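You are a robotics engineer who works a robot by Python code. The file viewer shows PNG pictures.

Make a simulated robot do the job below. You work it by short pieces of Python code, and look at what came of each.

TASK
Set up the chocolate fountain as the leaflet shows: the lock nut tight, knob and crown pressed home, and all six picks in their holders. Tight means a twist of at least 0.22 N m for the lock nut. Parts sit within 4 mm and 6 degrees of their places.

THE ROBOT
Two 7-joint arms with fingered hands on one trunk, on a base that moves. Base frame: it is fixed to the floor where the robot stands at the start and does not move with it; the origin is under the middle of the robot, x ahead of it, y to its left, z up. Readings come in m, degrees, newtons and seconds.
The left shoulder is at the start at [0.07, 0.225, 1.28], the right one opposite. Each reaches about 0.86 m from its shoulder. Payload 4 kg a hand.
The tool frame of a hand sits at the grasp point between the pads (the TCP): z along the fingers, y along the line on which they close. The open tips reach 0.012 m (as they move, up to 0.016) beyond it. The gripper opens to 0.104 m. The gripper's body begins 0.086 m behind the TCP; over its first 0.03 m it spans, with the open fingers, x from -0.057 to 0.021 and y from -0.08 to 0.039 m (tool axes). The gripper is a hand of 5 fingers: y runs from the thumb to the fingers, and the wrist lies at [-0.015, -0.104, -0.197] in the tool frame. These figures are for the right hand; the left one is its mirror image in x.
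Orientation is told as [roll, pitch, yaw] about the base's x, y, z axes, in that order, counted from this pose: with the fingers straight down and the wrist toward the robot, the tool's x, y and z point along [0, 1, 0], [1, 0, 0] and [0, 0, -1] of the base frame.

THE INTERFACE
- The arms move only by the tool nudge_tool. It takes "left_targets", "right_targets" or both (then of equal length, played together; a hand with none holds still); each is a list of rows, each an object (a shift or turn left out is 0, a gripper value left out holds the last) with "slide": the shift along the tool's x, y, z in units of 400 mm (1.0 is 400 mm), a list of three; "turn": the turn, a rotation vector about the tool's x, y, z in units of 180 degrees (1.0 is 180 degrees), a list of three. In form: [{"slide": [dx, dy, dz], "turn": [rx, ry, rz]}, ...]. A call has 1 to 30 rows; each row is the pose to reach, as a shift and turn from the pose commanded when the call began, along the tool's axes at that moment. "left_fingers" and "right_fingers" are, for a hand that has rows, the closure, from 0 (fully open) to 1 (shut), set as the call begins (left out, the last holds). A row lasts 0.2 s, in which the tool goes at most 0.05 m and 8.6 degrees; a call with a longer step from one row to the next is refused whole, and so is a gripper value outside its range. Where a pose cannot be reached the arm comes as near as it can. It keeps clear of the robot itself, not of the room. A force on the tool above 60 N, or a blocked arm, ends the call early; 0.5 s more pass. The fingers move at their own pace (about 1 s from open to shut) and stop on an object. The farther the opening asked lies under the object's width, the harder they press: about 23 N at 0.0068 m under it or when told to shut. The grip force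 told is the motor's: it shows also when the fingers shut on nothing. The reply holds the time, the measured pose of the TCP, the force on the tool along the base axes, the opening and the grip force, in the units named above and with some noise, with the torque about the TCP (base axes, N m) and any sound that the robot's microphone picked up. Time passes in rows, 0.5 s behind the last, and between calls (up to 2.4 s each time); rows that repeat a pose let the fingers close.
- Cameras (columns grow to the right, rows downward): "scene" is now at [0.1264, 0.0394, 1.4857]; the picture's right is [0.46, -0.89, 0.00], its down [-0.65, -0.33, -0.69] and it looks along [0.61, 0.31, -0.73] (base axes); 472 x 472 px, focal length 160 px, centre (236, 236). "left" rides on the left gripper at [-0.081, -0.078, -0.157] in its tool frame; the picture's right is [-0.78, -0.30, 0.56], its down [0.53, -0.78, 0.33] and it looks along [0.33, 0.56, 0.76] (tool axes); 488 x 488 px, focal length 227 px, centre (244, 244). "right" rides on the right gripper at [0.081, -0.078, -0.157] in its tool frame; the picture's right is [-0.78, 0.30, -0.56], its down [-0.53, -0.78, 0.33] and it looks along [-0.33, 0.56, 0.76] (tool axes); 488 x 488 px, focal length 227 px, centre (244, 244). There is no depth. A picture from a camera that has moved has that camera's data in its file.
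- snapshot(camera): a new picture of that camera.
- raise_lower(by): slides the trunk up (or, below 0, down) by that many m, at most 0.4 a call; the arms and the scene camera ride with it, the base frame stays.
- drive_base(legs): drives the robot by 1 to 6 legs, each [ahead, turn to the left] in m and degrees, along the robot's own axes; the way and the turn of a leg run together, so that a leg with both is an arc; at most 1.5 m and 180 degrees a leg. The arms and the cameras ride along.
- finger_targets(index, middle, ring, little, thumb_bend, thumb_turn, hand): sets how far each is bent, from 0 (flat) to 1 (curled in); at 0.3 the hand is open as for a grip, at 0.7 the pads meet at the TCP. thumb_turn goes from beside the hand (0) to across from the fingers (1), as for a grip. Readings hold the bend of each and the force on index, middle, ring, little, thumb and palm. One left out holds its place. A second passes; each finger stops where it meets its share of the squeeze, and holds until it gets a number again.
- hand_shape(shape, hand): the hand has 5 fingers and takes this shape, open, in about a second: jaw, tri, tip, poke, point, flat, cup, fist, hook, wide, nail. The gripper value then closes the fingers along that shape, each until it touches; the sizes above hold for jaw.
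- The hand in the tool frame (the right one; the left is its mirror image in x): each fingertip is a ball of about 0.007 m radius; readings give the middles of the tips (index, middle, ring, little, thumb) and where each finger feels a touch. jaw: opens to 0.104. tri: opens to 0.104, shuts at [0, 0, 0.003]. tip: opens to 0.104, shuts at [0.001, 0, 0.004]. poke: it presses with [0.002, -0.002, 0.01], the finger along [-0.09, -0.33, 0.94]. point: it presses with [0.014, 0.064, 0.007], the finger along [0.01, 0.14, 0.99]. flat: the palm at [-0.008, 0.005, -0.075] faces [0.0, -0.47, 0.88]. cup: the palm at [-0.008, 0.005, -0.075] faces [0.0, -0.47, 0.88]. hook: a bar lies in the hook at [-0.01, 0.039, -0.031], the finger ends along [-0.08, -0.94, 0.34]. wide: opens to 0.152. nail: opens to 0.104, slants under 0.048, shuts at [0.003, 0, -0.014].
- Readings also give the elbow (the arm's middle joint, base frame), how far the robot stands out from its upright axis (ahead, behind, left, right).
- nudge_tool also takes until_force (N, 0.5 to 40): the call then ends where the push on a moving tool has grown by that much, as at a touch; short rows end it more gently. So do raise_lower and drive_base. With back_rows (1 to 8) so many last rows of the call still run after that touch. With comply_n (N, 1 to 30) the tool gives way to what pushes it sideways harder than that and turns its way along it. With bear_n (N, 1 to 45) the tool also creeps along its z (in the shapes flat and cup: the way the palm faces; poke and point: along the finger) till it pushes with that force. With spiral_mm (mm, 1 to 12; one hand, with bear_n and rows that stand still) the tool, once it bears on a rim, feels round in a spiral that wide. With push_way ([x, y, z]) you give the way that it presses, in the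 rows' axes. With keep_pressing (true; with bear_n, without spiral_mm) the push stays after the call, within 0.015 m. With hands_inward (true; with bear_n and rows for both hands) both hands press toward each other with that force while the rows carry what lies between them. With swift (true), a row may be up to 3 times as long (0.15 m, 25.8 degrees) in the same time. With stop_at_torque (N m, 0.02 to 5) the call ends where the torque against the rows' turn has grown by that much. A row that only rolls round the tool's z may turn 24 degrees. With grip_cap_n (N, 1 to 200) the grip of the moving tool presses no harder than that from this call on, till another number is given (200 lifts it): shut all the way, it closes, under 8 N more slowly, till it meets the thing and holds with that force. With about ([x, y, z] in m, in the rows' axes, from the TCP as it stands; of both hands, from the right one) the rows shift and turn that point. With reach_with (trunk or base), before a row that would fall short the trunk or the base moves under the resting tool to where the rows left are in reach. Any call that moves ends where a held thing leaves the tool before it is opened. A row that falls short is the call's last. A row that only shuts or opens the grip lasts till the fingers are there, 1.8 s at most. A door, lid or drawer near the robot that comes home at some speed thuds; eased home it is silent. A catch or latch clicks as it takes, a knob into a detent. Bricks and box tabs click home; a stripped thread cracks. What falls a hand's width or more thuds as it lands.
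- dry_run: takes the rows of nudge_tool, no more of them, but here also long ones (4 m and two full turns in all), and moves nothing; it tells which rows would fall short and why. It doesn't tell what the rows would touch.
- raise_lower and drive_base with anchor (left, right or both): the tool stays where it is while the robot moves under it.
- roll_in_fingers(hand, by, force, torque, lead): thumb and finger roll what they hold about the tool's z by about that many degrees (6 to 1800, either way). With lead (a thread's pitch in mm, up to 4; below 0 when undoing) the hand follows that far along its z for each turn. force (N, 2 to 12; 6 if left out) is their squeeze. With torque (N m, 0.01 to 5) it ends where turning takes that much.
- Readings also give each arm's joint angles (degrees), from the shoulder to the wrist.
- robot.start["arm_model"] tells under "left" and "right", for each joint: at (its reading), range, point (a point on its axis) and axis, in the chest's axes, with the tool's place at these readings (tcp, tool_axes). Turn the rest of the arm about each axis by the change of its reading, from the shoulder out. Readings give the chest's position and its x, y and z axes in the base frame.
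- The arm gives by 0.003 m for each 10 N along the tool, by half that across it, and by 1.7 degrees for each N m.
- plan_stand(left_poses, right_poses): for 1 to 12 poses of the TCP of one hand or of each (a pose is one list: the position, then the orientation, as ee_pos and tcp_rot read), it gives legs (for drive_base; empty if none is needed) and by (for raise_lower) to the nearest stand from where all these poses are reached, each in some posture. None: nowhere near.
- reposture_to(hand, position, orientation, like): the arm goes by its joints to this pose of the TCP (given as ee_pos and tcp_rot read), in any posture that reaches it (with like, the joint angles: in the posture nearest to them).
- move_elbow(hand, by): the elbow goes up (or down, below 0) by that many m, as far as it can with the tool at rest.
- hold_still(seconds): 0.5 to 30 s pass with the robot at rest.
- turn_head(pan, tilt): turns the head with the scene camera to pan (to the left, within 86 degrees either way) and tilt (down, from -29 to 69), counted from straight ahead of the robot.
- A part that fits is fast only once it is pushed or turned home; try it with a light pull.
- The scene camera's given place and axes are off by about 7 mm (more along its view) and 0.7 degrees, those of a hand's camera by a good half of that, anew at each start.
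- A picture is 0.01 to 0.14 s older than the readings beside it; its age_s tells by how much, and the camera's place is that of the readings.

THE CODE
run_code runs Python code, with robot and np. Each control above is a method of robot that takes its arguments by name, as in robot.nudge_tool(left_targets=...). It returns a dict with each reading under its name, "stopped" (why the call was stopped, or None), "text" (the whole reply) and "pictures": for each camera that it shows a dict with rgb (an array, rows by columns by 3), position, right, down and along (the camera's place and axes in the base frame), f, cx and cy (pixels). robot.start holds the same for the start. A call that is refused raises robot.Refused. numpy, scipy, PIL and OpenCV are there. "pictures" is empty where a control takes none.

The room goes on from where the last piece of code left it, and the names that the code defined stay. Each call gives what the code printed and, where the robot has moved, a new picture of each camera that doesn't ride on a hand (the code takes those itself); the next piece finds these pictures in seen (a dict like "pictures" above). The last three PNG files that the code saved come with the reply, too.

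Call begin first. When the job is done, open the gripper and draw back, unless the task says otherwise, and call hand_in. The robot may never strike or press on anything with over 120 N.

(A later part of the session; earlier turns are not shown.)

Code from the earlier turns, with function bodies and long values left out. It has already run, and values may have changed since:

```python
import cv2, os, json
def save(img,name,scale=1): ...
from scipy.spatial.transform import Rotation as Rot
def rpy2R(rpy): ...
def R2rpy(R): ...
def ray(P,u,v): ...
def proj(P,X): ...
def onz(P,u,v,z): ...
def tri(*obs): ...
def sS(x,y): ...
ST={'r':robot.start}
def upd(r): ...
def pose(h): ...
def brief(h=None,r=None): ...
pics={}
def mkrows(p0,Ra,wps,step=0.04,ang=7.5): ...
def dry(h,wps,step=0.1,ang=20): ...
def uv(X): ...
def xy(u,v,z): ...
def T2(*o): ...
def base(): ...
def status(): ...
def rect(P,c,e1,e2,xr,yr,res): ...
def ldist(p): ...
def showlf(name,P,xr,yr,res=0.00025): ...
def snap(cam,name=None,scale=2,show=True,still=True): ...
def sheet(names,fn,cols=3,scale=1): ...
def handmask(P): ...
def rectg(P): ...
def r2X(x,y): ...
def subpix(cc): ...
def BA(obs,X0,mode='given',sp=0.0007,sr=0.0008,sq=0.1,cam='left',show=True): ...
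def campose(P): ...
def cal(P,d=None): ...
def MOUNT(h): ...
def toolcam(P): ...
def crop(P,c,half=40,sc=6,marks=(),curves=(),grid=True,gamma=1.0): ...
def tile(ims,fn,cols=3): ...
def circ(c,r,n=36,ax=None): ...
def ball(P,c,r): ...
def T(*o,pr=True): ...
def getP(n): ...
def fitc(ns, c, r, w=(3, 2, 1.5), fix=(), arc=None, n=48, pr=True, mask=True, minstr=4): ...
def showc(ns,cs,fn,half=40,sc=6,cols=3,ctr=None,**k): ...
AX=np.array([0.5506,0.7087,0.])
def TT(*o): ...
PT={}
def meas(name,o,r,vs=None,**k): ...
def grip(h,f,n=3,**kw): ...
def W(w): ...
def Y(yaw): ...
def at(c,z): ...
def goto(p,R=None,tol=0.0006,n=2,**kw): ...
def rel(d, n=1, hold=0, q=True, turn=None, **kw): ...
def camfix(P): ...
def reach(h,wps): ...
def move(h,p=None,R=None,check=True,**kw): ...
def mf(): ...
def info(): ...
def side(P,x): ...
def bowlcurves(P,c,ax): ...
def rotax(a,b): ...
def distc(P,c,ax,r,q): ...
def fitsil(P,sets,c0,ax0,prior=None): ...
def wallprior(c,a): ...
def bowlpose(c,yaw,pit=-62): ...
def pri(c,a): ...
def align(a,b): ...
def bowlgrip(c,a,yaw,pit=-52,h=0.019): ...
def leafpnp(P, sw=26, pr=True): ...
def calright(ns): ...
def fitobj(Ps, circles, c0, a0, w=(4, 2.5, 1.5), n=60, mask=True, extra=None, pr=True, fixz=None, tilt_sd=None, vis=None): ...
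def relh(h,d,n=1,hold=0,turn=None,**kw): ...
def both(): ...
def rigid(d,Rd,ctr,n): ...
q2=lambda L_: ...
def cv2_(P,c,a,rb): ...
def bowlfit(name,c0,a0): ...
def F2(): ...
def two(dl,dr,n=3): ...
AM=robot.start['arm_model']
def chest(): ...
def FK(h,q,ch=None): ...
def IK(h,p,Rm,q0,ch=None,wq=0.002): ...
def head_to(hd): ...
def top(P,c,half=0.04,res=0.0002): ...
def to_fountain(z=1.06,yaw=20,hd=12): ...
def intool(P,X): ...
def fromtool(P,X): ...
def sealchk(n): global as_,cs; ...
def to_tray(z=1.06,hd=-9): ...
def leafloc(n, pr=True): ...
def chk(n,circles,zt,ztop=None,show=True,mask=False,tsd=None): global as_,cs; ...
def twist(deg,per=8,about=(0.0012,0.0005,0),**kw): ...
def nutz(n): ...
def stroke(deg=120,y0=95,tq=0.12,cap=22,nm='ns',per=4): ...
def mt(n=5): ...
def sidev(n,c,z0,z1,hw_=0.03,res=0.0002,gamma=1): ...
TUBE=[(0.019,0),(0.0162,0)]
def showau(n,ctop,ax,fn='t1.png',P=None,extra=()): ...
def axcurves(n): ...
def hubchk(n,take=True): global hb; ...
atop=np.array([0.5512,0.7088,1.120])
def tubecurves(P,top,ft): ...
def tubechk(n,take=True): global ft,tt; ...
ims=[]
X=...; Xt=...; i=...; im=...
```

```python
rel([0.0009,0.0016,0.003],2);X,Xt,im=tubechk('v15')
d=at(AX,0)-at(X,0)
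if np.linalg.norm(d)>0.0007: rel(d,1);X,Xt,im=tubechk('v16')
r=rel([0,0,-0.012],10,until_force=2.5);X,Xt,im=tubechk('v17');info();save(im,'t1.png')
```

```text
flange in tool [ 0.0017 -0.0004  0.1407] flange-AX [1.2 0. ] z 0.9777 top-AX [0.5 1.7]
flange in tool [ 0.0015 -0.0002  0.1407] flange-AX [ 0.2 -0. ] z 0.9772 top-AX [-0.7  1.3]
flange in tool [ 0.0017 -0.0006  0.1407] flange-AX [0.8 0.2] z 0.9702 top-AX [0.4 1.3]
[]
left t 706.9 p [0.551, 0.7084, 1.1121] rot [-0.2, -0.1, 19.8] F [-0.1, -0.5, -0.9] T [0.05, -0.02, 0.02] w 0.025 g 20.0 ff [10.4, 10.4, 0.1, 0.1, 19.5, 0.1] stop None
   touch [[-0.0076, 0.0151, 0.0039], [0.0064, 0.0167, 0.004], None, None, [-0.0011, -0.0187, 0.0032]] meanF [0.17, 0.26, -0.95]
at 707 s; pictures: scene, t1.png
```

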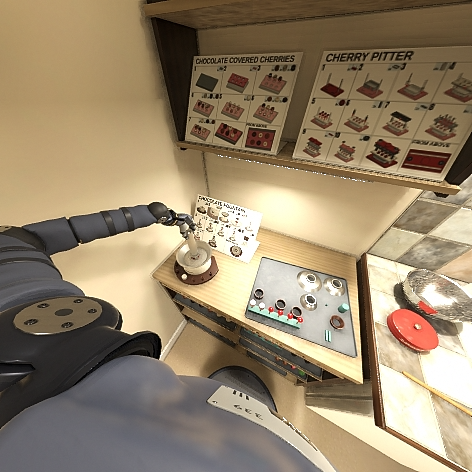

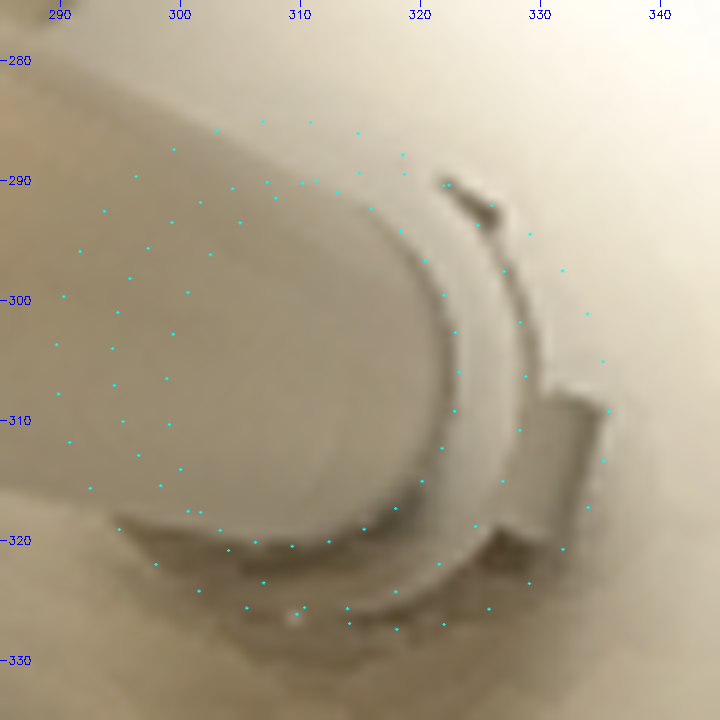

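```python
import inspect
status()
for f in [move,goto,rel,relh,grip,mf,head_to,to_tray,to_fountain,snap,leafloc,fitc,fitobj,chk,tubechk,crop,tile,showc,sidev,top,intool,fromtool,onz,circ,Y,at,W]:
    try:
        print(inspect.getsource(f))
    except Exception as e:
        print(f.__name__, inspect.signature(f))
```

```text
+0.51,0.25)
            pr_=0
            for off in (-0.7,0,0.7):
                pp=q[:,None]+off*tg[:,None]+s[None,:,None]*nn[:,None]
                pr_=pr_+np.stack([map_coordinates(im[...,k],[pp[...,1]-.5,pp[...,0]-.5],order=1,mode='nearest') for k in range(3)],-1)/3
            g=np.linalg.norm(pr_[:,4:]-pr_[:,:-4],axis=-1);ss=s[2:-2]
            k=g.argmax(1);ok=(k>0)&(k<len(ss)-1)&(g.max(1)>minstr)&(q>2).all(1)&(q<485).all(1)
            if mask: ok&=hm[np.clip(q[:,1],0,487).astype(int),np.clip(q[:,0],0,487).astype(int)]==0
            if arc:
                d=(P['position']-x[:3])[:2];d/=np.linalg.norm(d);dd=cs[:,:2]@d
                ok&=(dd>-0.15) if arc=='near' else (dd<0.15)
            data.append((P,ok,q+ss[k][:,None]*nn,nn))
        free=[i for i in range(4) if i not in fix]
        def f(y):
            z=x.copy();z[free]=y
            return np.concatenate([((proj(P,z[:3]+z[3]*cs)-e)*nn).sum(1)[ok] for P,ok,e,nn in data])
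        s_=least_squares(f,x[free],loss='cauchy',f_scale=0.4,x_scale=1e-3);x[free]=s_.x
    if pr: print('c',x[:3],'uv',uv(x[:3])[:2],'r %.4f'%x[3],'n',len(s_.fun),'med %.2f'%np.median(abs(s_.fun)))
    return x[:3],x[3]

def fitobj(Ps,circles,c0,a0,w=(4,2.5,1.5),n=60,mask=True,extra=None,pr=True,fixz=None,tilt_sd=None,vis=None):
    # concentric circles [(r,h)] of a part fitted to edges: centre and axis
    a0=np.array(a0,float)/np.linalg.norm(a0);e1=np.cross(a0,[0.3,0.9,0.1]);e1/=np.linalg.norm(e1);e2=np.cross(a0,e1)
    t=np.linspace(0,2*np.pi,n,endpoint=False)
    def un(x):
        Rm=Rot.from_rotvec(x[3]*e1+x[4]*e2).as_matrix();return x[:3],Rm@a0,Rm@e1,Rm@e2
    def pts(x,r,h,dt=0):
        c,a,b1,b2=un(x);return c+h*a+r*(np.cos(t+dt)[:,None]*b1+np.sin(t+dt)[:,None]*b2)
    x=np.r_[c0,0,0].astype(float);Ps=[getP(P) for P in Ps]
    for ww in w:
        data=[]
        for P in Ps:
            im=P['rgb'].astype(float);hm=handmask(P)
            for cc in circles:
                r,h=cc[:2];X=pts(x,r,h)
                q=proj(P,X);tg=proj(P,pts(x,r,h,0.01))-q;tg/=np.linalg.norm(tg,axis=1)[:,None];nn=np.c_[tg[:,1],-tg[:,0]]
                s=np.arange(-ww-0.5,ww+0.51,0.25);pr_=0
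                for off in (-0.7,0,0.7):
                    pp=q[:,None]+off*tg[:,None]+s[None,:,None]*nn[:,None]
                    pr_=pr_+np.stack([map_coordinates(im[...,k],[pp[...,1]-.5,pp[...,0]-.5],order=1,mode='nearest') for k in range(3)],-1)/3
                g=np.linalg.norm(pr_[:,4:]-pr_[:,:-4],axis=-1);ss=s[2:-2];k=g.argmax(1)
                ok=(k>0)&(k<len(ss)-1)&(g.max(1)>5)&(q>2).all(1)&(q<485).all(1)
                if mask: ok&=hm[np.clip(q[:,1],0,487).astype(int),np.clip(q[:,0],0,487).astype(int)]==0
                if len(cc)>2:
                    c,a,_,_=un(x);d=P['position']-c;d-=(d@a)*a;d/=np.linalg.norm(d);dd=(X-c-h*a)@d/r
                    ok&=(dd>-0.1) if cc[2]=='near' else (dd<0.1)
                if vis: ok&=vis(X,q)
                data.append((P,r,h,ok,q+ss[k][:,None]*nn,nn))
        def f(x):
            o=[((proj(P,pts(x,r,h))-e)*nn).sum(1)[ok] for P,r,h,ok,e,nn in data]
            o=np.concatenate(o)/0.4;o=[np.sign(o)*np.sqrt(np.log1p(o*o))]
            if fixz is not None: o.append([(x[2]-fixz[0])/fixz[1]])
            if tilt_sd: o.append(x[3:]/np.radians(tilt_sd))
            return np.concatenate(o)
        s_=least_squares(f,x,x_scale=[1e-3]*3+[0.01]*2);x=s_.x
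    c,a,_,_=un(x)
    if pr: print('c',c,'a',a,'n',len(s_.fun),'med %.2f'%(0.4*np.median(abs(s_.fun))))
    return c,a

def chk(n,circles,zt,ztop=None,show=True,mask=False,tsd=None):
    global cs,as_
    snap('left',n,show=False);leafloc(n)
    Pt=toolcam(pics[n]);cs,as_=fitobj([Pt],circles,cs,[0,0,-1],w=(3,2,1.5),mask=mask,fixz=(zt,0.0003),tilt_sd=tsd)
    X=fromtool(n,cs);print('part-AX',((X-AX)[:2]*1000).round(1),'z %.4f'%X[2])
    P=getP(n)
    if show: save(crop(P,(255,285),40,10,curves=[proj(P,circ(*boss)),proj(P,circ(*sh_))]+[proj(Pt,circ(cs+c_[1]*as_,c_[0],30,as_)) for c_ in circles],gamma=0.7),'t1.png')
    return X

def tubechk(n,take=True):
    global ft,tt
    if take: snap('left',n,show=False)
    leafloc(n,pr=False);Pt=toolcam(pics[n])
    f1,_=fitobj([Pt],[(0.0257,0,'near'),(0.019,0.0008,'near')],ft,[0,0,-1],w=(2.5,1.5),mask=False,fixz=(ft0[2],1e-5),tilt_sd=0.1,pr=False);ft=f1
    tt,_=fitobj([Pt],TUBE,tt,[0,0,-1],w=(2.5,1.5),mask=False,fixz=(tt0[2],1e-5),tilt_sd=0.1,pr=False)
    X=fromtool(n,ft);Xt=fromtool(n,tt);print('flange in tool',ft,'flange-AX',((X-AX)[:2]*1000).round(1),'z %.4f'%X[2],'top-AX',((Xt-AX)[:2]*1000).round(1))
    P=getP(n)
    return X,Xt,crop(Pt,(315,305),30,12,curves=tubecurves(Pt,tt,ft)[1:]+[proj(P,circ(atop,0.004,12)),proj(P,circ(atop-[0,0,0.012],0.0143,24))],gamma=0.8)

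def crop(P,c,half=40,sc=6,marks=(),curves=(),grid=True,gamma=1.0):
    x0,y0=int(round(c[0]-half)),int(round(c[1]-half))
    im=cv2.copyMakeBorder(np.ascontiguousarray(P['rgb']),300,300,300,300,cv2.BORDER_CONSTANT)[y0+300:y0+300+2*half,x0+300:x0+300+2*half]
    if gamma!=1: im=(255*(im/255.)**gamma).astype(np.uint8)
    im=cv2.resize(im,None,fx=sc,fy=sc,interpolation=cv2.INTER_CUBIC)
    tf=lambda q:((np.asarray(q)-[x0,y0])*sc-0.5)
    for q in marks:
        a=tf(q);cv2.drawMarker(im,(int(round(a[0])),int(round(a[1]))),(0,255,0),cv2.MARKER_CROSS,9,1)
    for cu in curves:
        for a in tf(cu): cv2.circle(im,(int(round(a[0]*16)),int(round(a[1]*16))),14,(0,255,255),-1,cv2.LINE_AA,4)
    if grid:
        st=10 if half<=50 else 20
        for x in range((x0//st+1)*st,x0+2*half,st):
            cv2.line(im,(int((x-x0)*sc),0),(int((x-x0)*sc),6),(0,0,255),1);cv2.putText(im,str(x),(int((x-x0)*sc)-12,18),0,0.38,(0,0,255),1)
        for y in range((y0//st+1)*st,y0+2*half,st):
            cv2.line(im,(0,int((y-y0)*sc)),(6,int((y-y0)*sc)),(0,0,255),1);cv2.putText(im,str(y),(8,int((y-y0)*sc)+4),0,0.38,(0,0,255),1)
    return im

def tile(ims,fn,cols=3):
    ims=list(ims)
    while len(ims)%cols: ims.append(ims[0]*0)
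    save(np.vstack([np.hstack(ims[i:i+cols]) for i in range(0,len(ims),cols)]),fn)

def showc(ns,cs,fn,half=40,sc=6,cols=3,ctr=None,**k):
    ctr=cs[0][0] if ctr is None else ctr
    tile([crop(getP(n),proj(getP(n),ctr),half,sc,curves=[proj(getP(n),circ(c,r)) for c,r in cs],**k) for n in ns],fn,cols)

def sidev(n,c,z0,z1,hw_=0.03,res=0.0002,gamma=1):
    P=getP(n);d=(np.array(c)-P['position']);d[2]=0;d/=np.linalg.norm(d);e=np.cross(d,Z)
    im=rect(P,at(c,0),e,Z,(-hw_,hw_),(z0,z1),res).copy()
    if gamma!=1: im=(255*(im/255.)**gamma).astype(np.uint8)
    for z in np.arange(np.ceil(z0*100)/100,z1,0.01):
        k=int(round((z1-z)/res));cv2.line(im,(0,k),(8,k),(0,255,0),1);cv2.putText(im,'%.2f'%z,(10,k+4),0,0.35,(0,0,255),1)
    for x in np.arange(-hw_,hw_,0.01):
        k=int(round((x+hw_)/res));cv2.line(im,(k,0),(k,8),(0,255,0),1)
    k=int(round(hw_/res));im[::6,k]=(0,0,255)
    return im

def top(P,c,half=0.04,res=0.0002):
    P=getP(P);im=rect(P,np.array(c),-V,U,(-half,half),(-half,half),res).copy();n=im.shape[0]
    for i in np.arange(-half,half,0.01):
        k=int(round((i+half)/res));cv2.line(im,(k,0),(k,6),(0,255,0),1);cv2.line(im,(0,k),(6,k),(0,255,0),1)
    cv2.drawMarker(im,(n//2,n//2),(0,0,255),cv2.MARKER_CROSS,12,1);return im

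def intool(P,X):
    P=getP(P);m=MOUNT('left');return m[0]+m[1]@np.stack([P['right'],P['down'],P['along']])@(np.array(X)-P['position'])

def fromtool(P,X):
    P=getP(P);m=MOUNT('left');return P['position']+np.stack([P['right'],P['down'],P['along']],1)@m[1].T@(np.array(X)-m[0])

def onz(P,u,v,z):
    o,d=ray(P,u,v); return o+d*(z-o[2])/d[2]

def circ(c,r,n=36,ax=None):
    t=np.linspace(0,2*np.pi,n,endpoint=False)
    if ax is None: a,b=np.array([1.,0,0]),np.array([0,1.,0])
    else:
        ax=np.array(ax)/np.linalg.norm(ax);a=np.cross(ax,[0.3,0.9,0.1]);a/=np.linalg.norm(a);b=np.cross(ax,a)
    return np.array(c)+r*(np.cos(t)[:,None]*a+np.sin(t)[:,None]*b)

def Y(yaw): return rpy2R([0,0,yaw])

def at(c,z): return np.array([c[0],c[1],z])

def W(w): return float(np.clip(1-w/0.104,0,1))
at 707 s; pictures: none, as the robot has not moved
```

```python
status()
```

```text
base uv [0.1683 0.1187] head 12.0 chest z 1.4314 stop None
  left uv [0.6812 0.5843 1.1121] rot [-0.2, -0.1, 19.8] elbow [0.2869 0.6666 1.3894] q [43.6, 80.9, -60.2, 101.7, 56.5, -44.2, 40.2]
  right uv [ 0.4483 -0.3338  1.3579] rot [-0.4, -0.3, -0.7] elbow [ 0.0336 -0.3508  1.5223] q [69.4, 136.3, -51.9, 137.5, 103.1, -59.5, 23.2]
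at 707 s; pictures: none, as the robot has not moved
```

```python
print(mf(),pose('left')[0])
for i in range(3):
    rel([0,0,-0.0007],1,1)
    f=mf();print(f,pose('left')[0])
    if f[2]>1.0: break
X,Xt,im=tubechk('tb_f')
save(im,'t1.png')
```

```text
[ 0.34 -0.55 -0.26] [0.551  0.7082 1.1121]
[ 0.16 -0.2   2.12] [0.5505 0.7087 1.1119]
flange in tool [ 0.0015 -0.0003  0.1407] flange-AX [0.7 0.7] z 0.9697 top-AX [-0.3  2.1]
at 709 s; pictures: scene, t1.png
```

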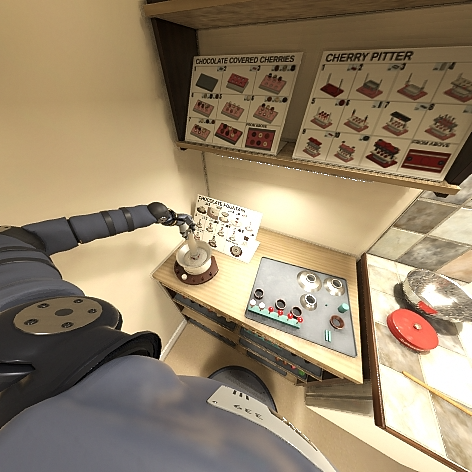

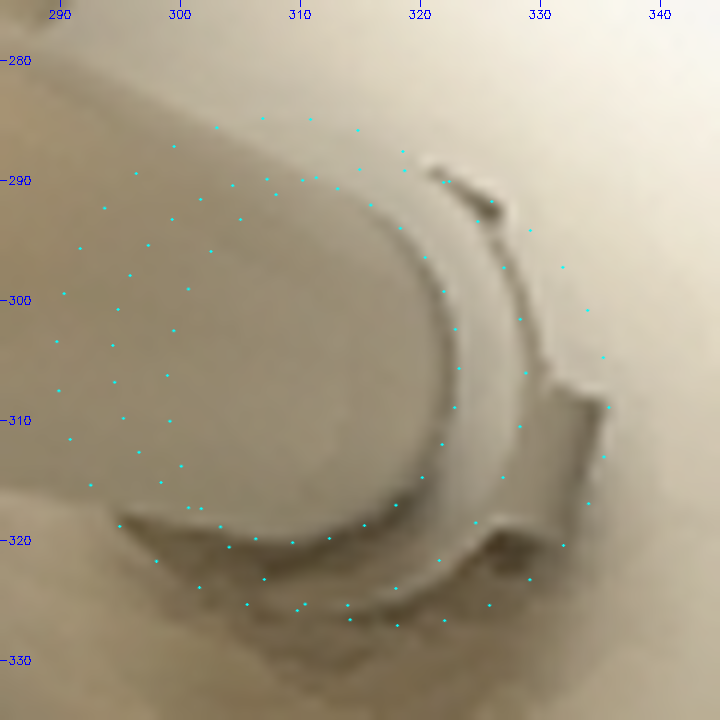

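```python
rel([0,0,0.0003],1,1)
grip('left',W(0.046),3);brief('left')
grip('left',W(0.060),3);brief('left')
rel([0,0,0.07],7,1,q=False)
snap('left','tb_a');leafloc('tb_a')
c,a=fitobj(['tb_a'],TUBE,at(AX,1.1285),[0,0,1],w=(4,2.5,1.5),mask=False,tilt_sd=0.1)
print((c-at(AX,1.1285))*1000)
showc(['tb_a'],[(at(AX,1.1285),0.019),(at(AX,0.97),0.0257)],'t1.png',half=70,sc=6,cols=1)
```

```text
left t 711.3 p [0.5505, 0.7087, 1.1118] rot [-0.2, -0.1, 19.8] F [-0.6, -0.9, 0.2] T [0.0, 0.0, 0.02] w 0.0456 g 0.1 ff [0.0, 0.1, 0.0, 0.0, 0.0, 0.0] stop None
left t 712.5 p [0.5505, 0.7088, 1.1118] rot [-0.2, -0.1, 19.8] F [-0.2, 0.2, 0.7] T [0.02, 0.02, 0.0] w 0.0589 g 0.1 ff [0.0, 0.0, 0.0, 0.1, 0.0, 0.1] stop None
left t 714.5 p [0.5518, 0.7083, 1.1822] rot [-0.2, -0.1, 19.8] F [-0.1, 0.2, 0.1] T [-0.02, 0.0, 0.01] w 0.0589 g 0.1 ff [0.0, 0.1, 0.1, 0.0, 0.0, 0.0] stop None
leaf 64 [-0.36 -0.55 -0.14]
c [0.5534 0.7119 1.1204] a [-0.0002  0.0002  1.    ] n 104 med 0.22
[ 2.8185  3.1975 -8.1144]
at 715 s; pictures: scene, tb_a.png, t1.png
```

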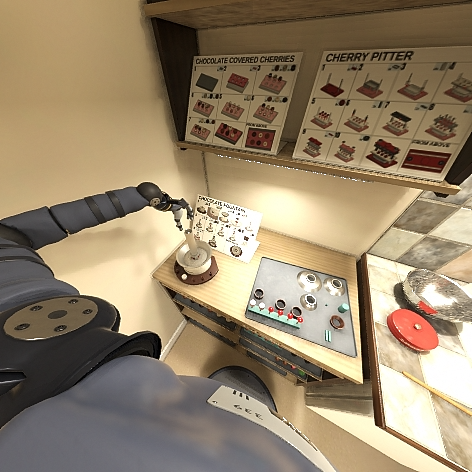

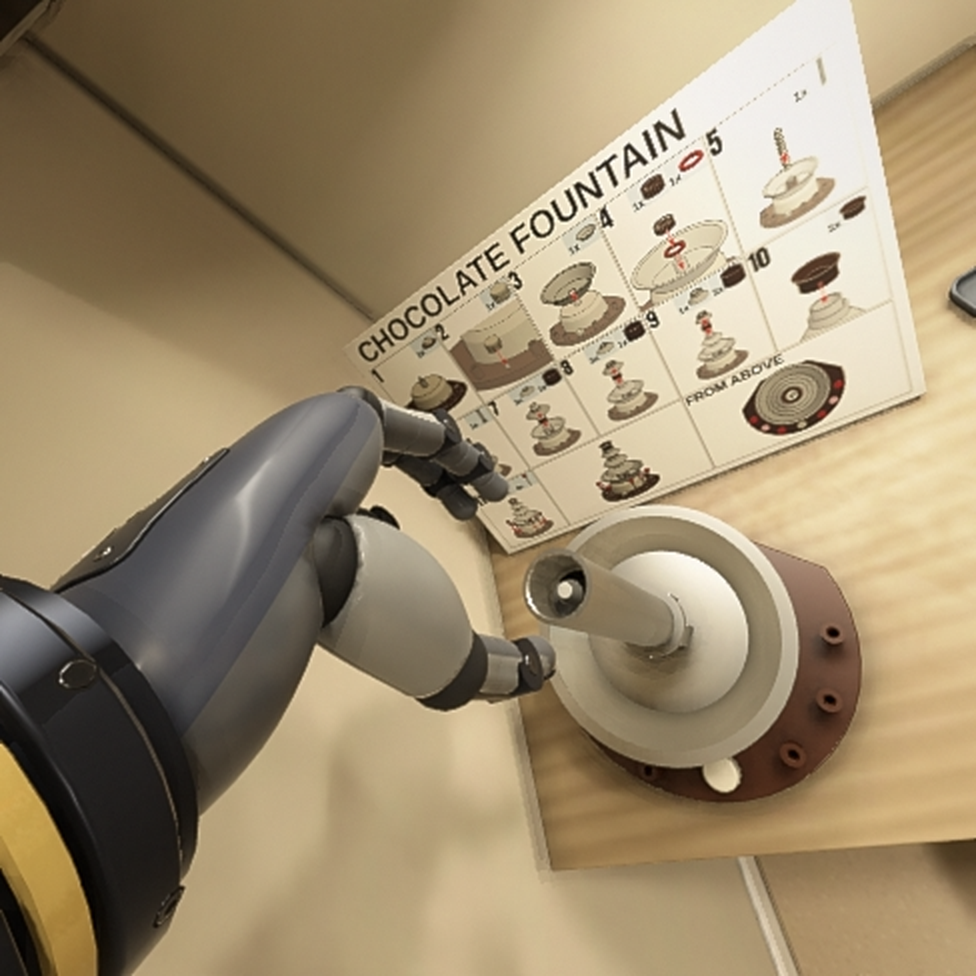

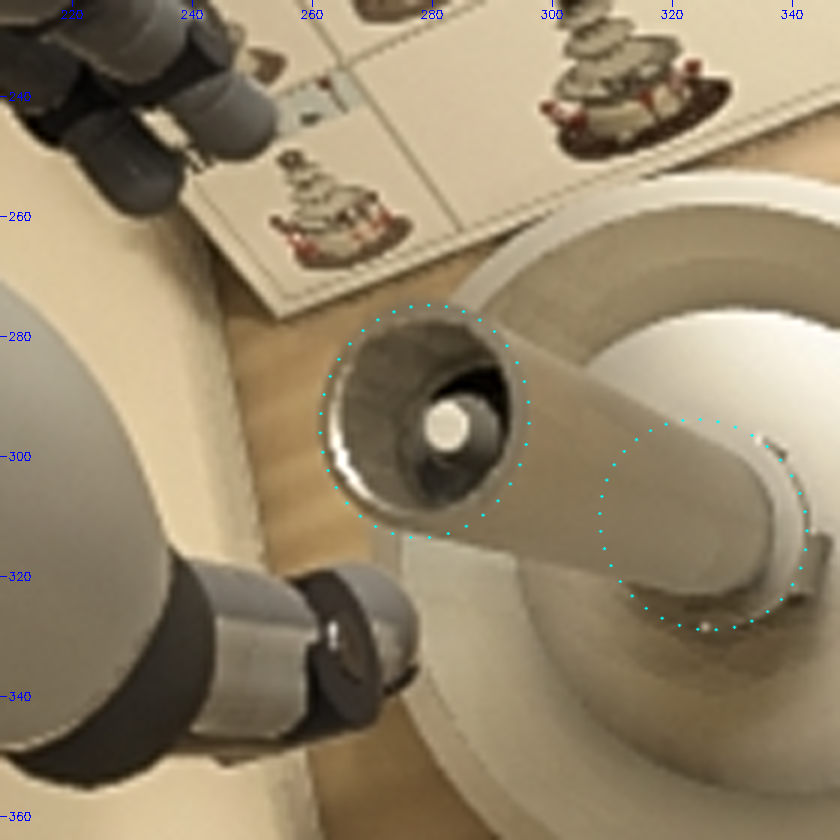

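```python
goto(at(AX,1.185),Y(70));snap('left','tb_b',show=False);leafloc('tb_b')
goto(at(AX,1.185),Y(-25));snap('left','tb_c',show=False);leafloc('tb_c')
ns=['tb_a','tb_b','tb_c']
c1,r1=fitc(ns,at(AX,1.1285),0.0155,w=(2,1.5,1),mask=False)
c2,r2=fitc(ns,at(AX,1.1285),0.0185,w=(2,1.5,1),mask=False)
c3,r3=fitc(ns,at(AX,1.12),0.004,w=(2,1.5,1),mask=False)
showc(ns,[(c1,r1),(c2,r2),(c3,r3)],'t1.png',half=30,sc=10)
save(np.hstack([sidev(n,AX,0.93,1.15,0.04,0.00025) for n in ns]),'t2.png')
```

```text
leaf 28 [ 0.17  0.12 -0.61]
leaf 28 [-0.74 -0.21  0.49]
c [0.5515 0.7085 1.128 ] uv [0.6817 0.5844] r 0.0157 n 139 med 0.23
c [0.5505 0.7084 1.127 ] uv [0.6806 0.5844] r 0.0178 n 100 med 0.40
c [0.5506 0.7081 1.1198] uv [0.6807 0.5841] r 0.0040 n 144 med 0.03
at 723 s; pictures: scene, t1.png, t2.png
```

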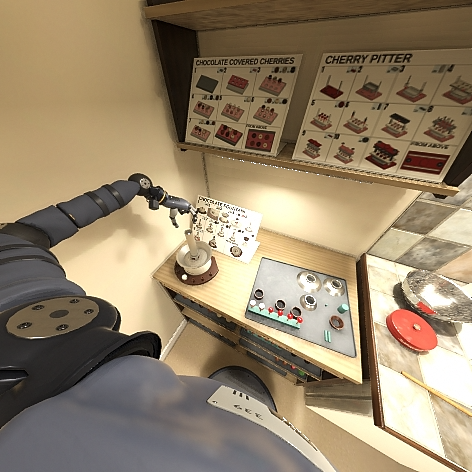

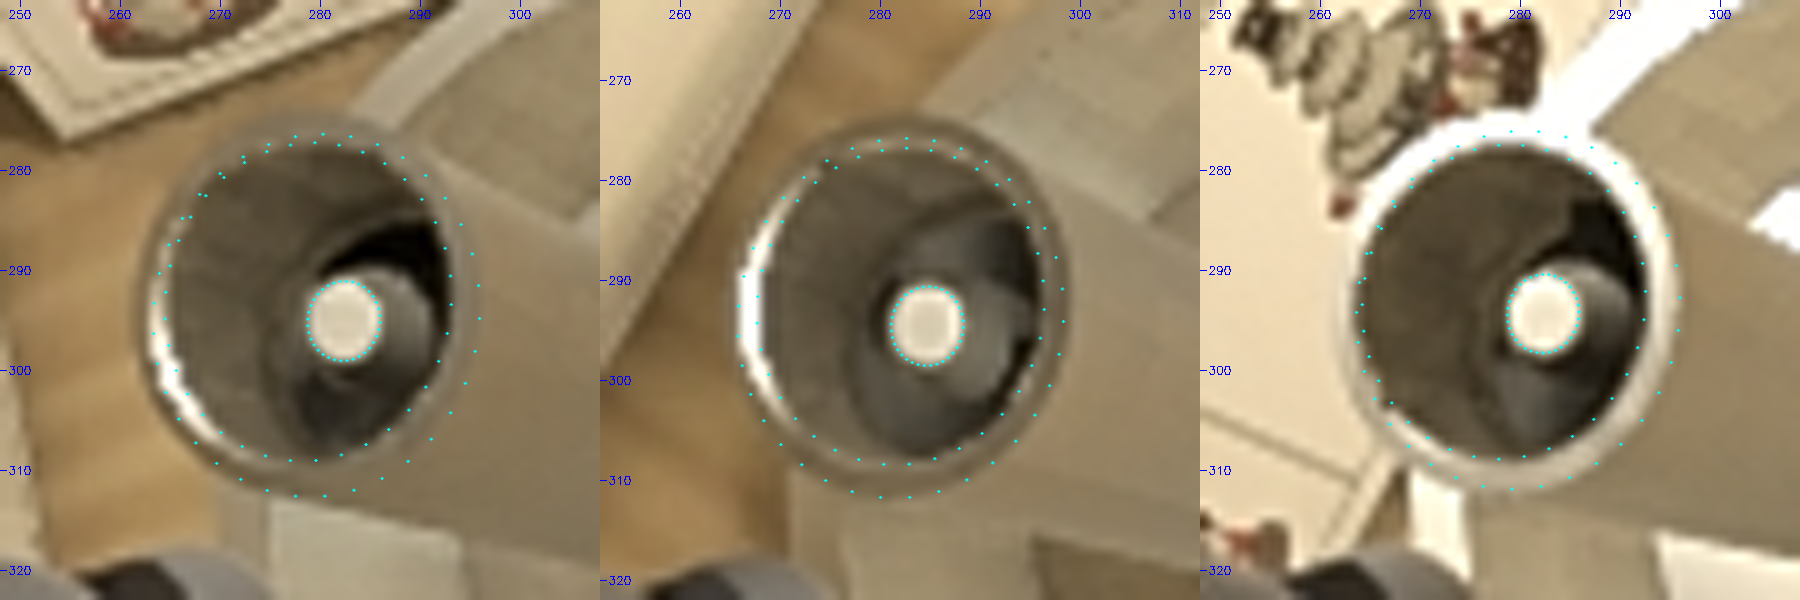

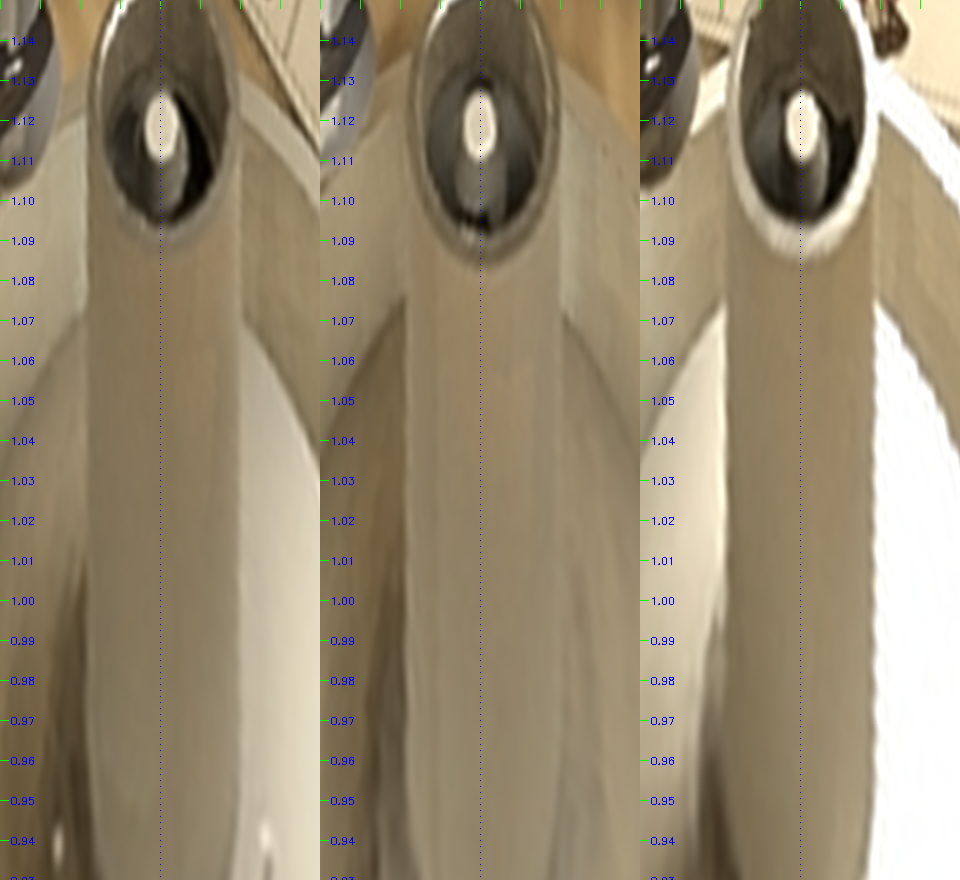

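```python
import time,datetime
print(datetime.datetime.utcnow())
TT0=np.array([0.5508,0.7085,1.128])
def RT(yaw,th): return Y(yaw)@Rot.from_euler('y',-th,degrees=True).as_matrix()
move('left',xy(0.68,0.30,1.19),Y(10),q=True,step=0.03)
upd(robot.raise_lower(by=-0.12));status()
def tipsT():
    p,Rm=pose('left');return ((np.array(ST['r']['left_fingertips'])-p)@Rm).round(4)
grip('left',W(0.046),3);print('tri',tipsT(),ST['r']['left_fingertips'])
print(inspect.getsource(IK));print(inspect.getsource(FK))
for yaw in (-30,-15,0,15,30,45):
    print(yaw,reach('left',[(at(PT['sp1'],0.95),RT(yaw,40)),(at(PT['sp1'],0.882),RT(yaw,40))]))
```

```text
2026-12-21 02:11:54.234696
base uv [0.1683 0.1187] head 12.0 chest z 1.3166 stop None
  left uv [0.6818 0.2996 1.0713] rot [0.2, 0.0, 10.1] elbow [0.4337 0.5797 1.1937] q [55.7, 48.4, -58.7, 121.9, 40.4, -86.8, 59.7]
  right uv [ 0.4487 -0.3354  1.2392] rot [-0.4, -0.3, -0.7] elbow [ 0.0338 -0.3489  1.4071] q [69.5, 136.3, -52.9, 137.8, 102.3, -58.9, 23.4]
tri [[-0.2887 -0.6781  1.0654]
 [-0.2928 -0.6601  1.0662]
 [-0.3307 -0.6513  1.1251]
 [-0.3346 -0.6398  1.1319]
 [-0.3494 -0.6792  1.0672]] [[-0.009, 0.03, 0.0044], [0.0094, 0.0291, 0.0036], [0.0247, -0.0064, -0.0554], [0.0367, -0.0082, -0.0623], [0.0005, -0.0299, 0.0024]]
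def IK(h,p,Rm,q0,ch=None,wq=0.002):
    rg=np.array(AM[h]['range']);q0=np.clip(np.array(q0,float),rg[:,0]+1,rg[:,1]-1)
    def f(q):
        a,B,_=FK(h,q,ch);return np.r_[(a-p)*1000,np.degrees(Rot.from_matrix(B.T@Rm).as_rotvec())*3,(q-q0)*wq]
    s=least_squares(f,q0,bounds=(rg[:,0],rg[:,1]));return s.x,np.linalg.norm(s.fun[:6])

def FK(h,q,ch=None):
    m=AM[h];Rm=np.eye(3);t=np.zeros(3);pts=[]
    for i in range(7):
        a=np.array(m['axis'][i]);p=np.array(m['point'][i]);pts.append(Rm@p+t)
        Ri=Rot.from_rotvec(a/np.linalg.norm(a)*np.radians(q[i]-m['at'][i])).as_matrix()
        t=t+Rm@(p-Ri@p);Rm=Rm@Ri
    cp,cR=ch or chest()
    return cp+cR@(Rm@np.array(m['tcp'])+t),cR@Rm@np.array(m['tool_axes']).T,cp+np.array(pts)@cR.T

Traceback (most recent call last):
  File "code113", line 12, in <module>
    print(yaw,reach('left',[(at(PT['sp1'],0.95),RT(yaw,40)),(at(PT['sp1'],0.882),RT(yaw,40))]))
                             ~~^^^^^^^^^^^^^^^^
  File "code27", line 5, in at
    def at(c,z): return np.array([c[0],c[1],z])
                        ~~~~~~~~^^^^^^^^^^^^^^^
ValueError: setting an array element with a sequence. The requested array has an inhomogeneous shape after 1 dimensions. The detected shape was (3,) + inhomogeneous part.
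at 729 s; pictures: scene
```

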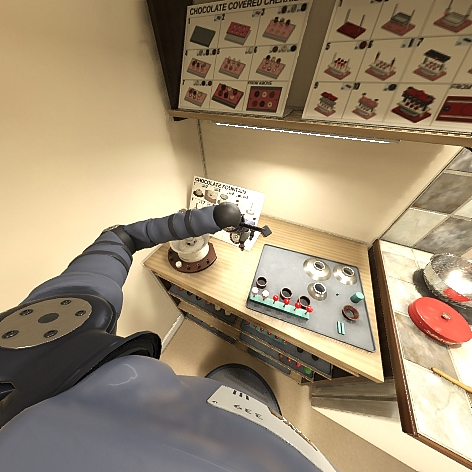

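```python
print(PT)
sp1=np.array([0.6033,0.3322,0.890]);sp2=np.array([0.618,0.2236,0.890]);sp3=np.array([0.6301,0.1519,0.890])
print(AM['left']['range'])
for yaw in (-30,-15,0,15,30,45):
    print(yaw,reach('left',[(at(sp1,0.95),RT(yaw,40)),(at(sp1,0.882),RT(yaw,40))]))
    q,e=IK('left',at(sp1,0.882),RT(yaw,40),ST['r']['left_joint angles']);print('   ',q.round(),round(e,2),FK('left',q)[2][3])
upd(robot.hand_shape(shape='tip',hand='left'));grip('left',W(0.047),4);print(ST['r']['left_fingertips'])
snap('left','tipshape')
def armclr():
    pts=FK('left',ST['r']['left_joint angles'])[2]
    S=np.concatenate([np.linspace(pts[i],pts[j],15) for i,j in ((1,3),(3,6))])
    d=np.linalg.norm(S[:,:2]-AX[:2],axis=1);dz=np.maximum(S[:,2]-1.14,0)
    return np.hypot(d,dz).min()
print(armclr())
```

```text
{'knob': (array([ 0.6448, -0.0537,  0.8776]), np.float64(0.01252466929592685)), 'seal': (array([0.6232, 0.0075, 0.878 ]), np.float64(0.02051010173686261)), 'sealin': (array([0.6231, 0.0078, 0.878 ]), np.float64(0.012599557267806925)), 'nut': (array([0.6043, 0.0754, 0.8779]), np.float64(0.019107348532009953)), 'nutin': (array([0.6041, 0.0753, 0.8781]), np.float64(0.012766388833678708)), 'crown': (array([ 0.6968, -0.0058,  0.883 ]), np.float64(0.026351086135811212)), 'sp1': (array([0.6033, 0.3322, 0.889 ]), np.float64(0.02241377186804043)), 'sp2': (array([0.618 , 0.2236, 0.8902]), np.float64(0.0225042414963632)), 'sp3': (array([0.6301, 0.1519, 0.891 ]), np.float64(0.02310973569690975)), 'tL': (array([0.8315, 0.1576, 0.8974]), np.float64(0.02355901396322856)), 'tM': (array([0.8797, 0.0422, 0.8957]), np.float64(0.023543052366957723)), 'tS': (array([0.7189, 0.1212, 0.8947]), np.float64(0.024034054230556816)), 'tube': (array([ 0.7729, -0.0133,  1.0516]), np.float64(0.017121262081327006)),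 'hole': (array([0.7516, 0.3105, 0.8666]), np.float64(0.01247067394590989)), 'rim': (array([0.7516, 0.3105, 0.898 ]), np.float64(0.0950964996738452)), 'floor': (array([0.7514, 0.3105, 0.8662]), np.float64(0.06330055767566406)), 'rimin': (array([0.7512, 0.3104, 0.8979]), np.float64(0.0847511939355265))}
[[-66.0, 170.0], [-23.0, 147.0], [-147.0, 147.0], [2.0, 144.0], [-164.0, 164.0], [-115.0, 115.0], [-172.0, 172.0]]
-30 (True, 'every row is in reach')
    [ 26.  28. -35.  77.  86. -64. -18.] 0.0 [0.2771 0.5535 1.0575]
-15 (True, 'every row is in reach')
    [ 22.  35. -41.  88.  81. -46.   0.] 0.0 [0.2437 0.5822 1.0657]
0 (True, 'every row is in reach')
    [ 30.  45. -62.  97.  60. -25.  40.] 0.0 [0.2449 0.6271 1.1098]
15 (True, 'every row is in reach')
    [ 17.  41. -50. 104.  26. -32.  71.] 0.0 [0.2072 0.602  1.0736]
30 (True, 'every row is in reach')
    [  9.  35. -45. 109.   2. -43.  91.] 0.0 [0.1839 0.5687 1.0444]
45 (True, 'every row is in reach')
    [ 12.  33. -53. 111. -14. -58. 115.] 0.0 [0.1983 0.5604 1.0403]
[[-0.0001, 0.031, 0.0041], [0.0086, -0.0038, -0.0466], [0.0247, -0.0064, -0.0554], [0.0357, -0.008, -0.0609], [0.0001, -0.0311, 0.0033]]
0.21936264749989387
at 732 s; pictures: scene, tipshape.png
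```

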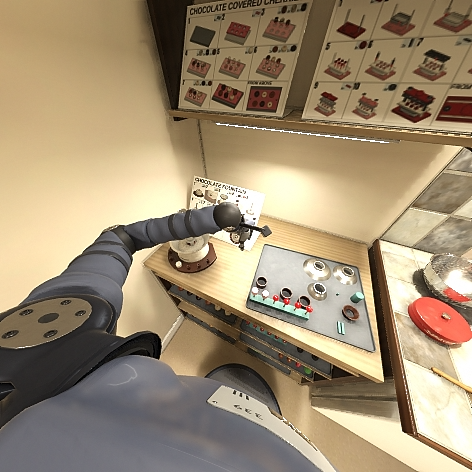

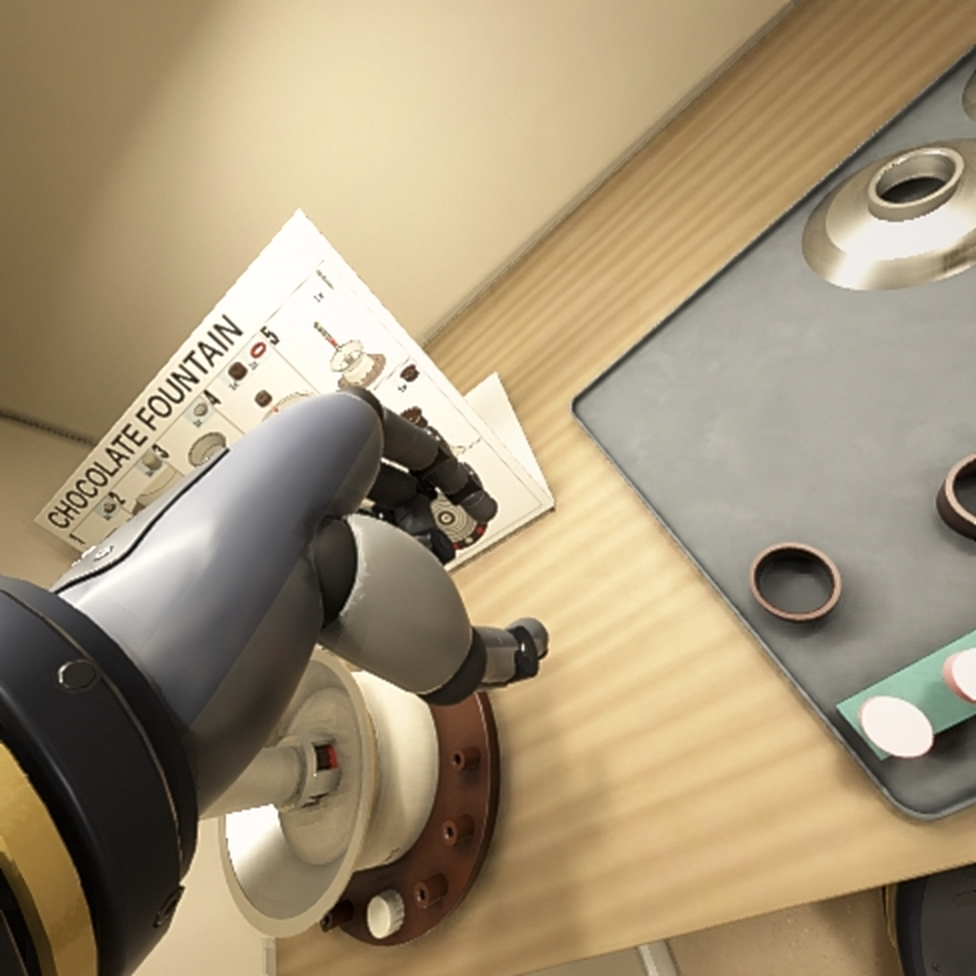

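```python
upd(robot.hand_shape(shape='tri',hand='left'));grip('left',W(0.062),3)
goto(at(sp1,1.0),Y(10));snap('left','s_a',show=False);leafloc('s_a');print(armclr())
goto(at(sp2,1.0),Y(50));snap('left','s_b',show=False);print(armclr())
goto(at(sp2,1.0),Y(-15));snap('left','s_c',show=False);print(armclr())
goto(at(sp1,0.99),RT(-5,40));snap('left','s_d',show=False);status();print(armclr())
tile([cv2.resize(pics[n]['rgb'],None,fx=1.8,fy=1.8,interpolation=cv2.INTER_CUBIC) for n in ['s_a','s_b','s_c','s_d']],'t1.png',2)
```

```text
0.23189105953914319
0.2764574008437272
0.22036352681912613
base uv [0.1683 0.1187] head 12.0 chest z 1.3161 stop None
  left uv [0.6586 0.2067 0.9908] rot [-39.7, -0.2, -4.9] elbow [0.4266 0.6038 1.2432] q [70.6, 54.8, -99.3, 108.8, 67.4, -18.3, 57.5]
  right uv [ 0.4485 -0.3341  1.2394] rot [-0.4, -0.2, -0.6] elbow [ 0.0343 -0.3483  1.4076] q [69.5, 136.3, -52.7, 137.8, 102.4, -59.0, 23.4]
0.19898214366753014
at 748 s; pictures: scene, t1.png
```

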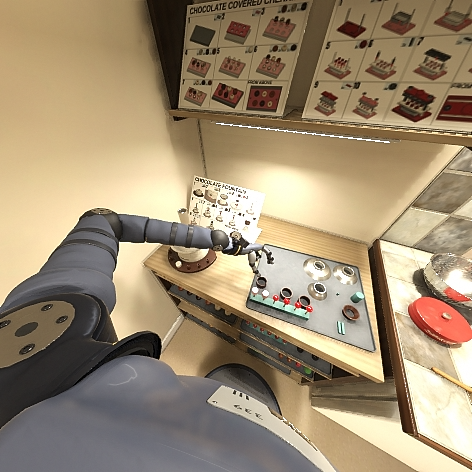

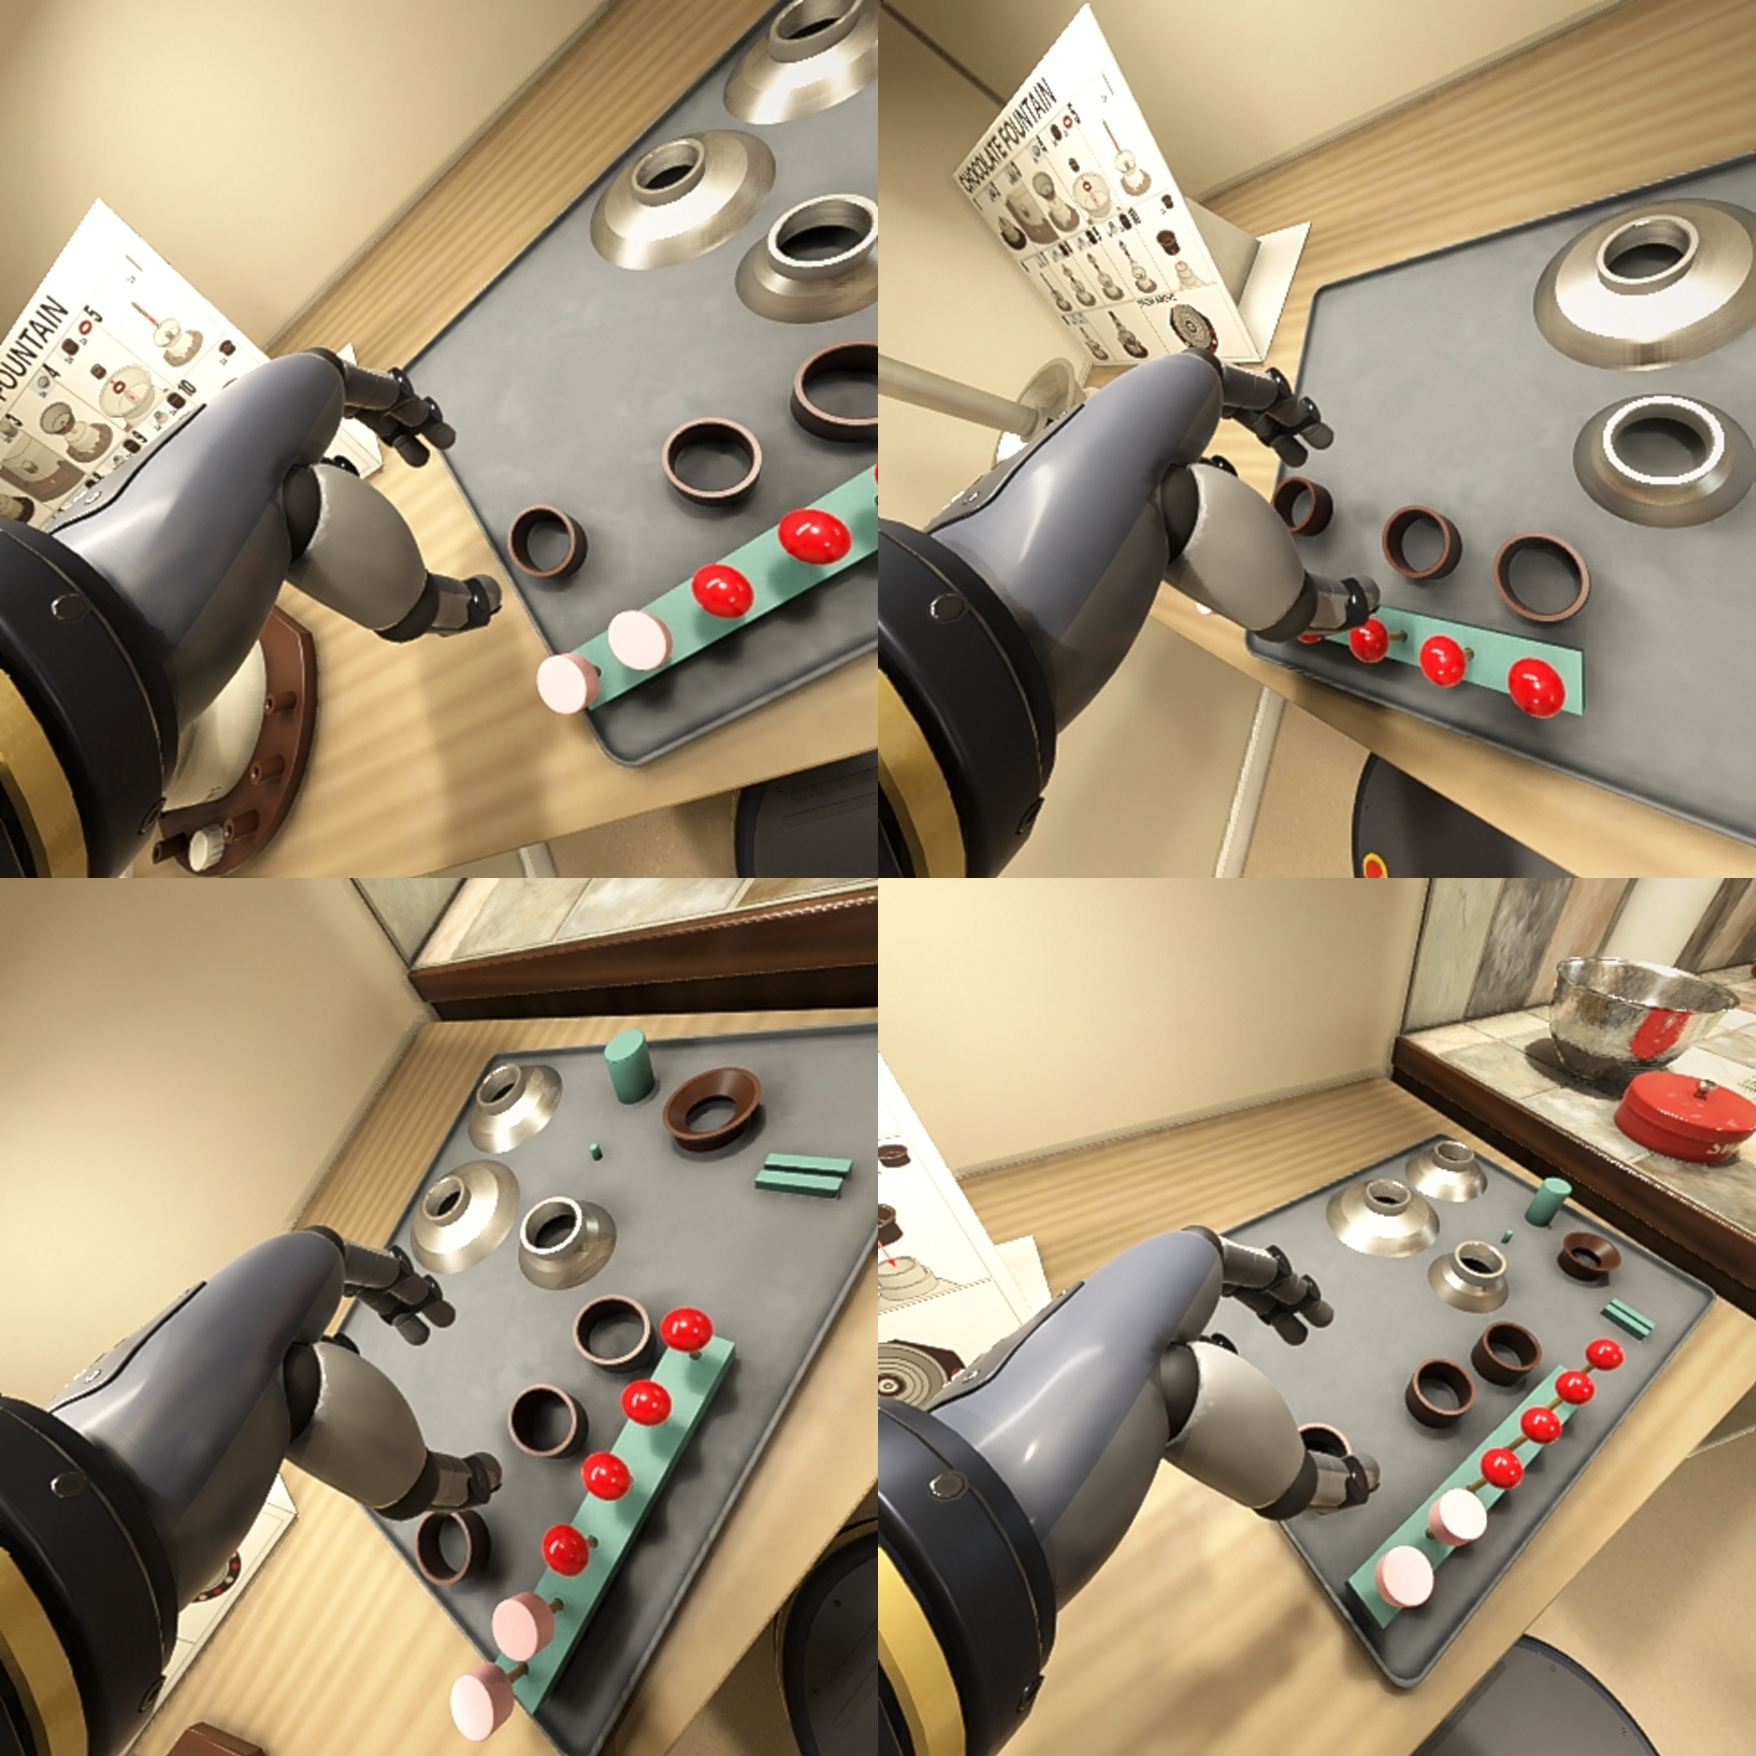

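```python
ns=['s_a','s_b','s_c','s_d']
SP={}
for k,c in (('1',sp1),('2',sp2),('3',sp3)):
    co,ro=fitc(ns,c,0.0228,w=(3,2,1.2))
    ci,ri=fitc(ns,co,0.0198,w=(1.5,1.2))
    SP[k]=(co,ro,ci,ri)
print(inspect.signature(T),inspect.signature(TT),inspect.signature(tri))
tile([crop(getP(n),proj(getP(n),SP[k][0]),40,5,curves=[proj(getP(n),circ(*SP[k][:2])),proj(getP(n),circ(*SP[k][2:])),proj(getP(n),circ(at(SP[k][0],0.8635),SP[k][1]))],gamma=0.6) for k in '123' for n in ns],'t1.png',4)
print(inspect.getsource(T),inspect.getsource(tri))
```

```text
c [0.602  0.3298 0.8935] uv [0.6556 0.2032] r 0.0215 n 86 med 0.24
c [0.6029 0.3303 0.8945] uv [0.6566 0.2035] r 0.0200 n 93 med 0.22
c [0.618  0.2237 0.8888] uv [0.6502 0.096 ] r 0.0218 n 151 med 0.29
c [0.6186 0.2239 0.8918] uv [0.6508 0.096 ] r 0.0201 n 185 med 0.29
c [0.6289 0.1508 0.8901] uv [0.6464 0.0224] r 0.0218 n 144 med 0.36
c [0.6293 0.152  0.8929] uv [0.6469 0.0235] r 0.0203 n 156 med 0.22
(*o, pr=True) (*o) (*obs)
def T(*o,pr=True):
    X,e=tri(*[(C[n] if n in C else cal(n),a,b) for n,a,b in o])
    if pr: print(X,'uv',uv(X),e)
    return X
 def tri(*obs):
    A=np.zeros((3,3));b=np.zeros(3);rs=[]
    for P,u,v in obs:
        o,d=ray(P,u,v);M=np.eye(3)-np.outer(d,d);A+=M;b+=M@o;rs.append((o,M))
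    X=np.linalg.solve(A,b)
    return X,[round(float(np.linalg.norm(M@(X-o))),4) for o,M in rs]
at 748 s; pictures: t1.png
```

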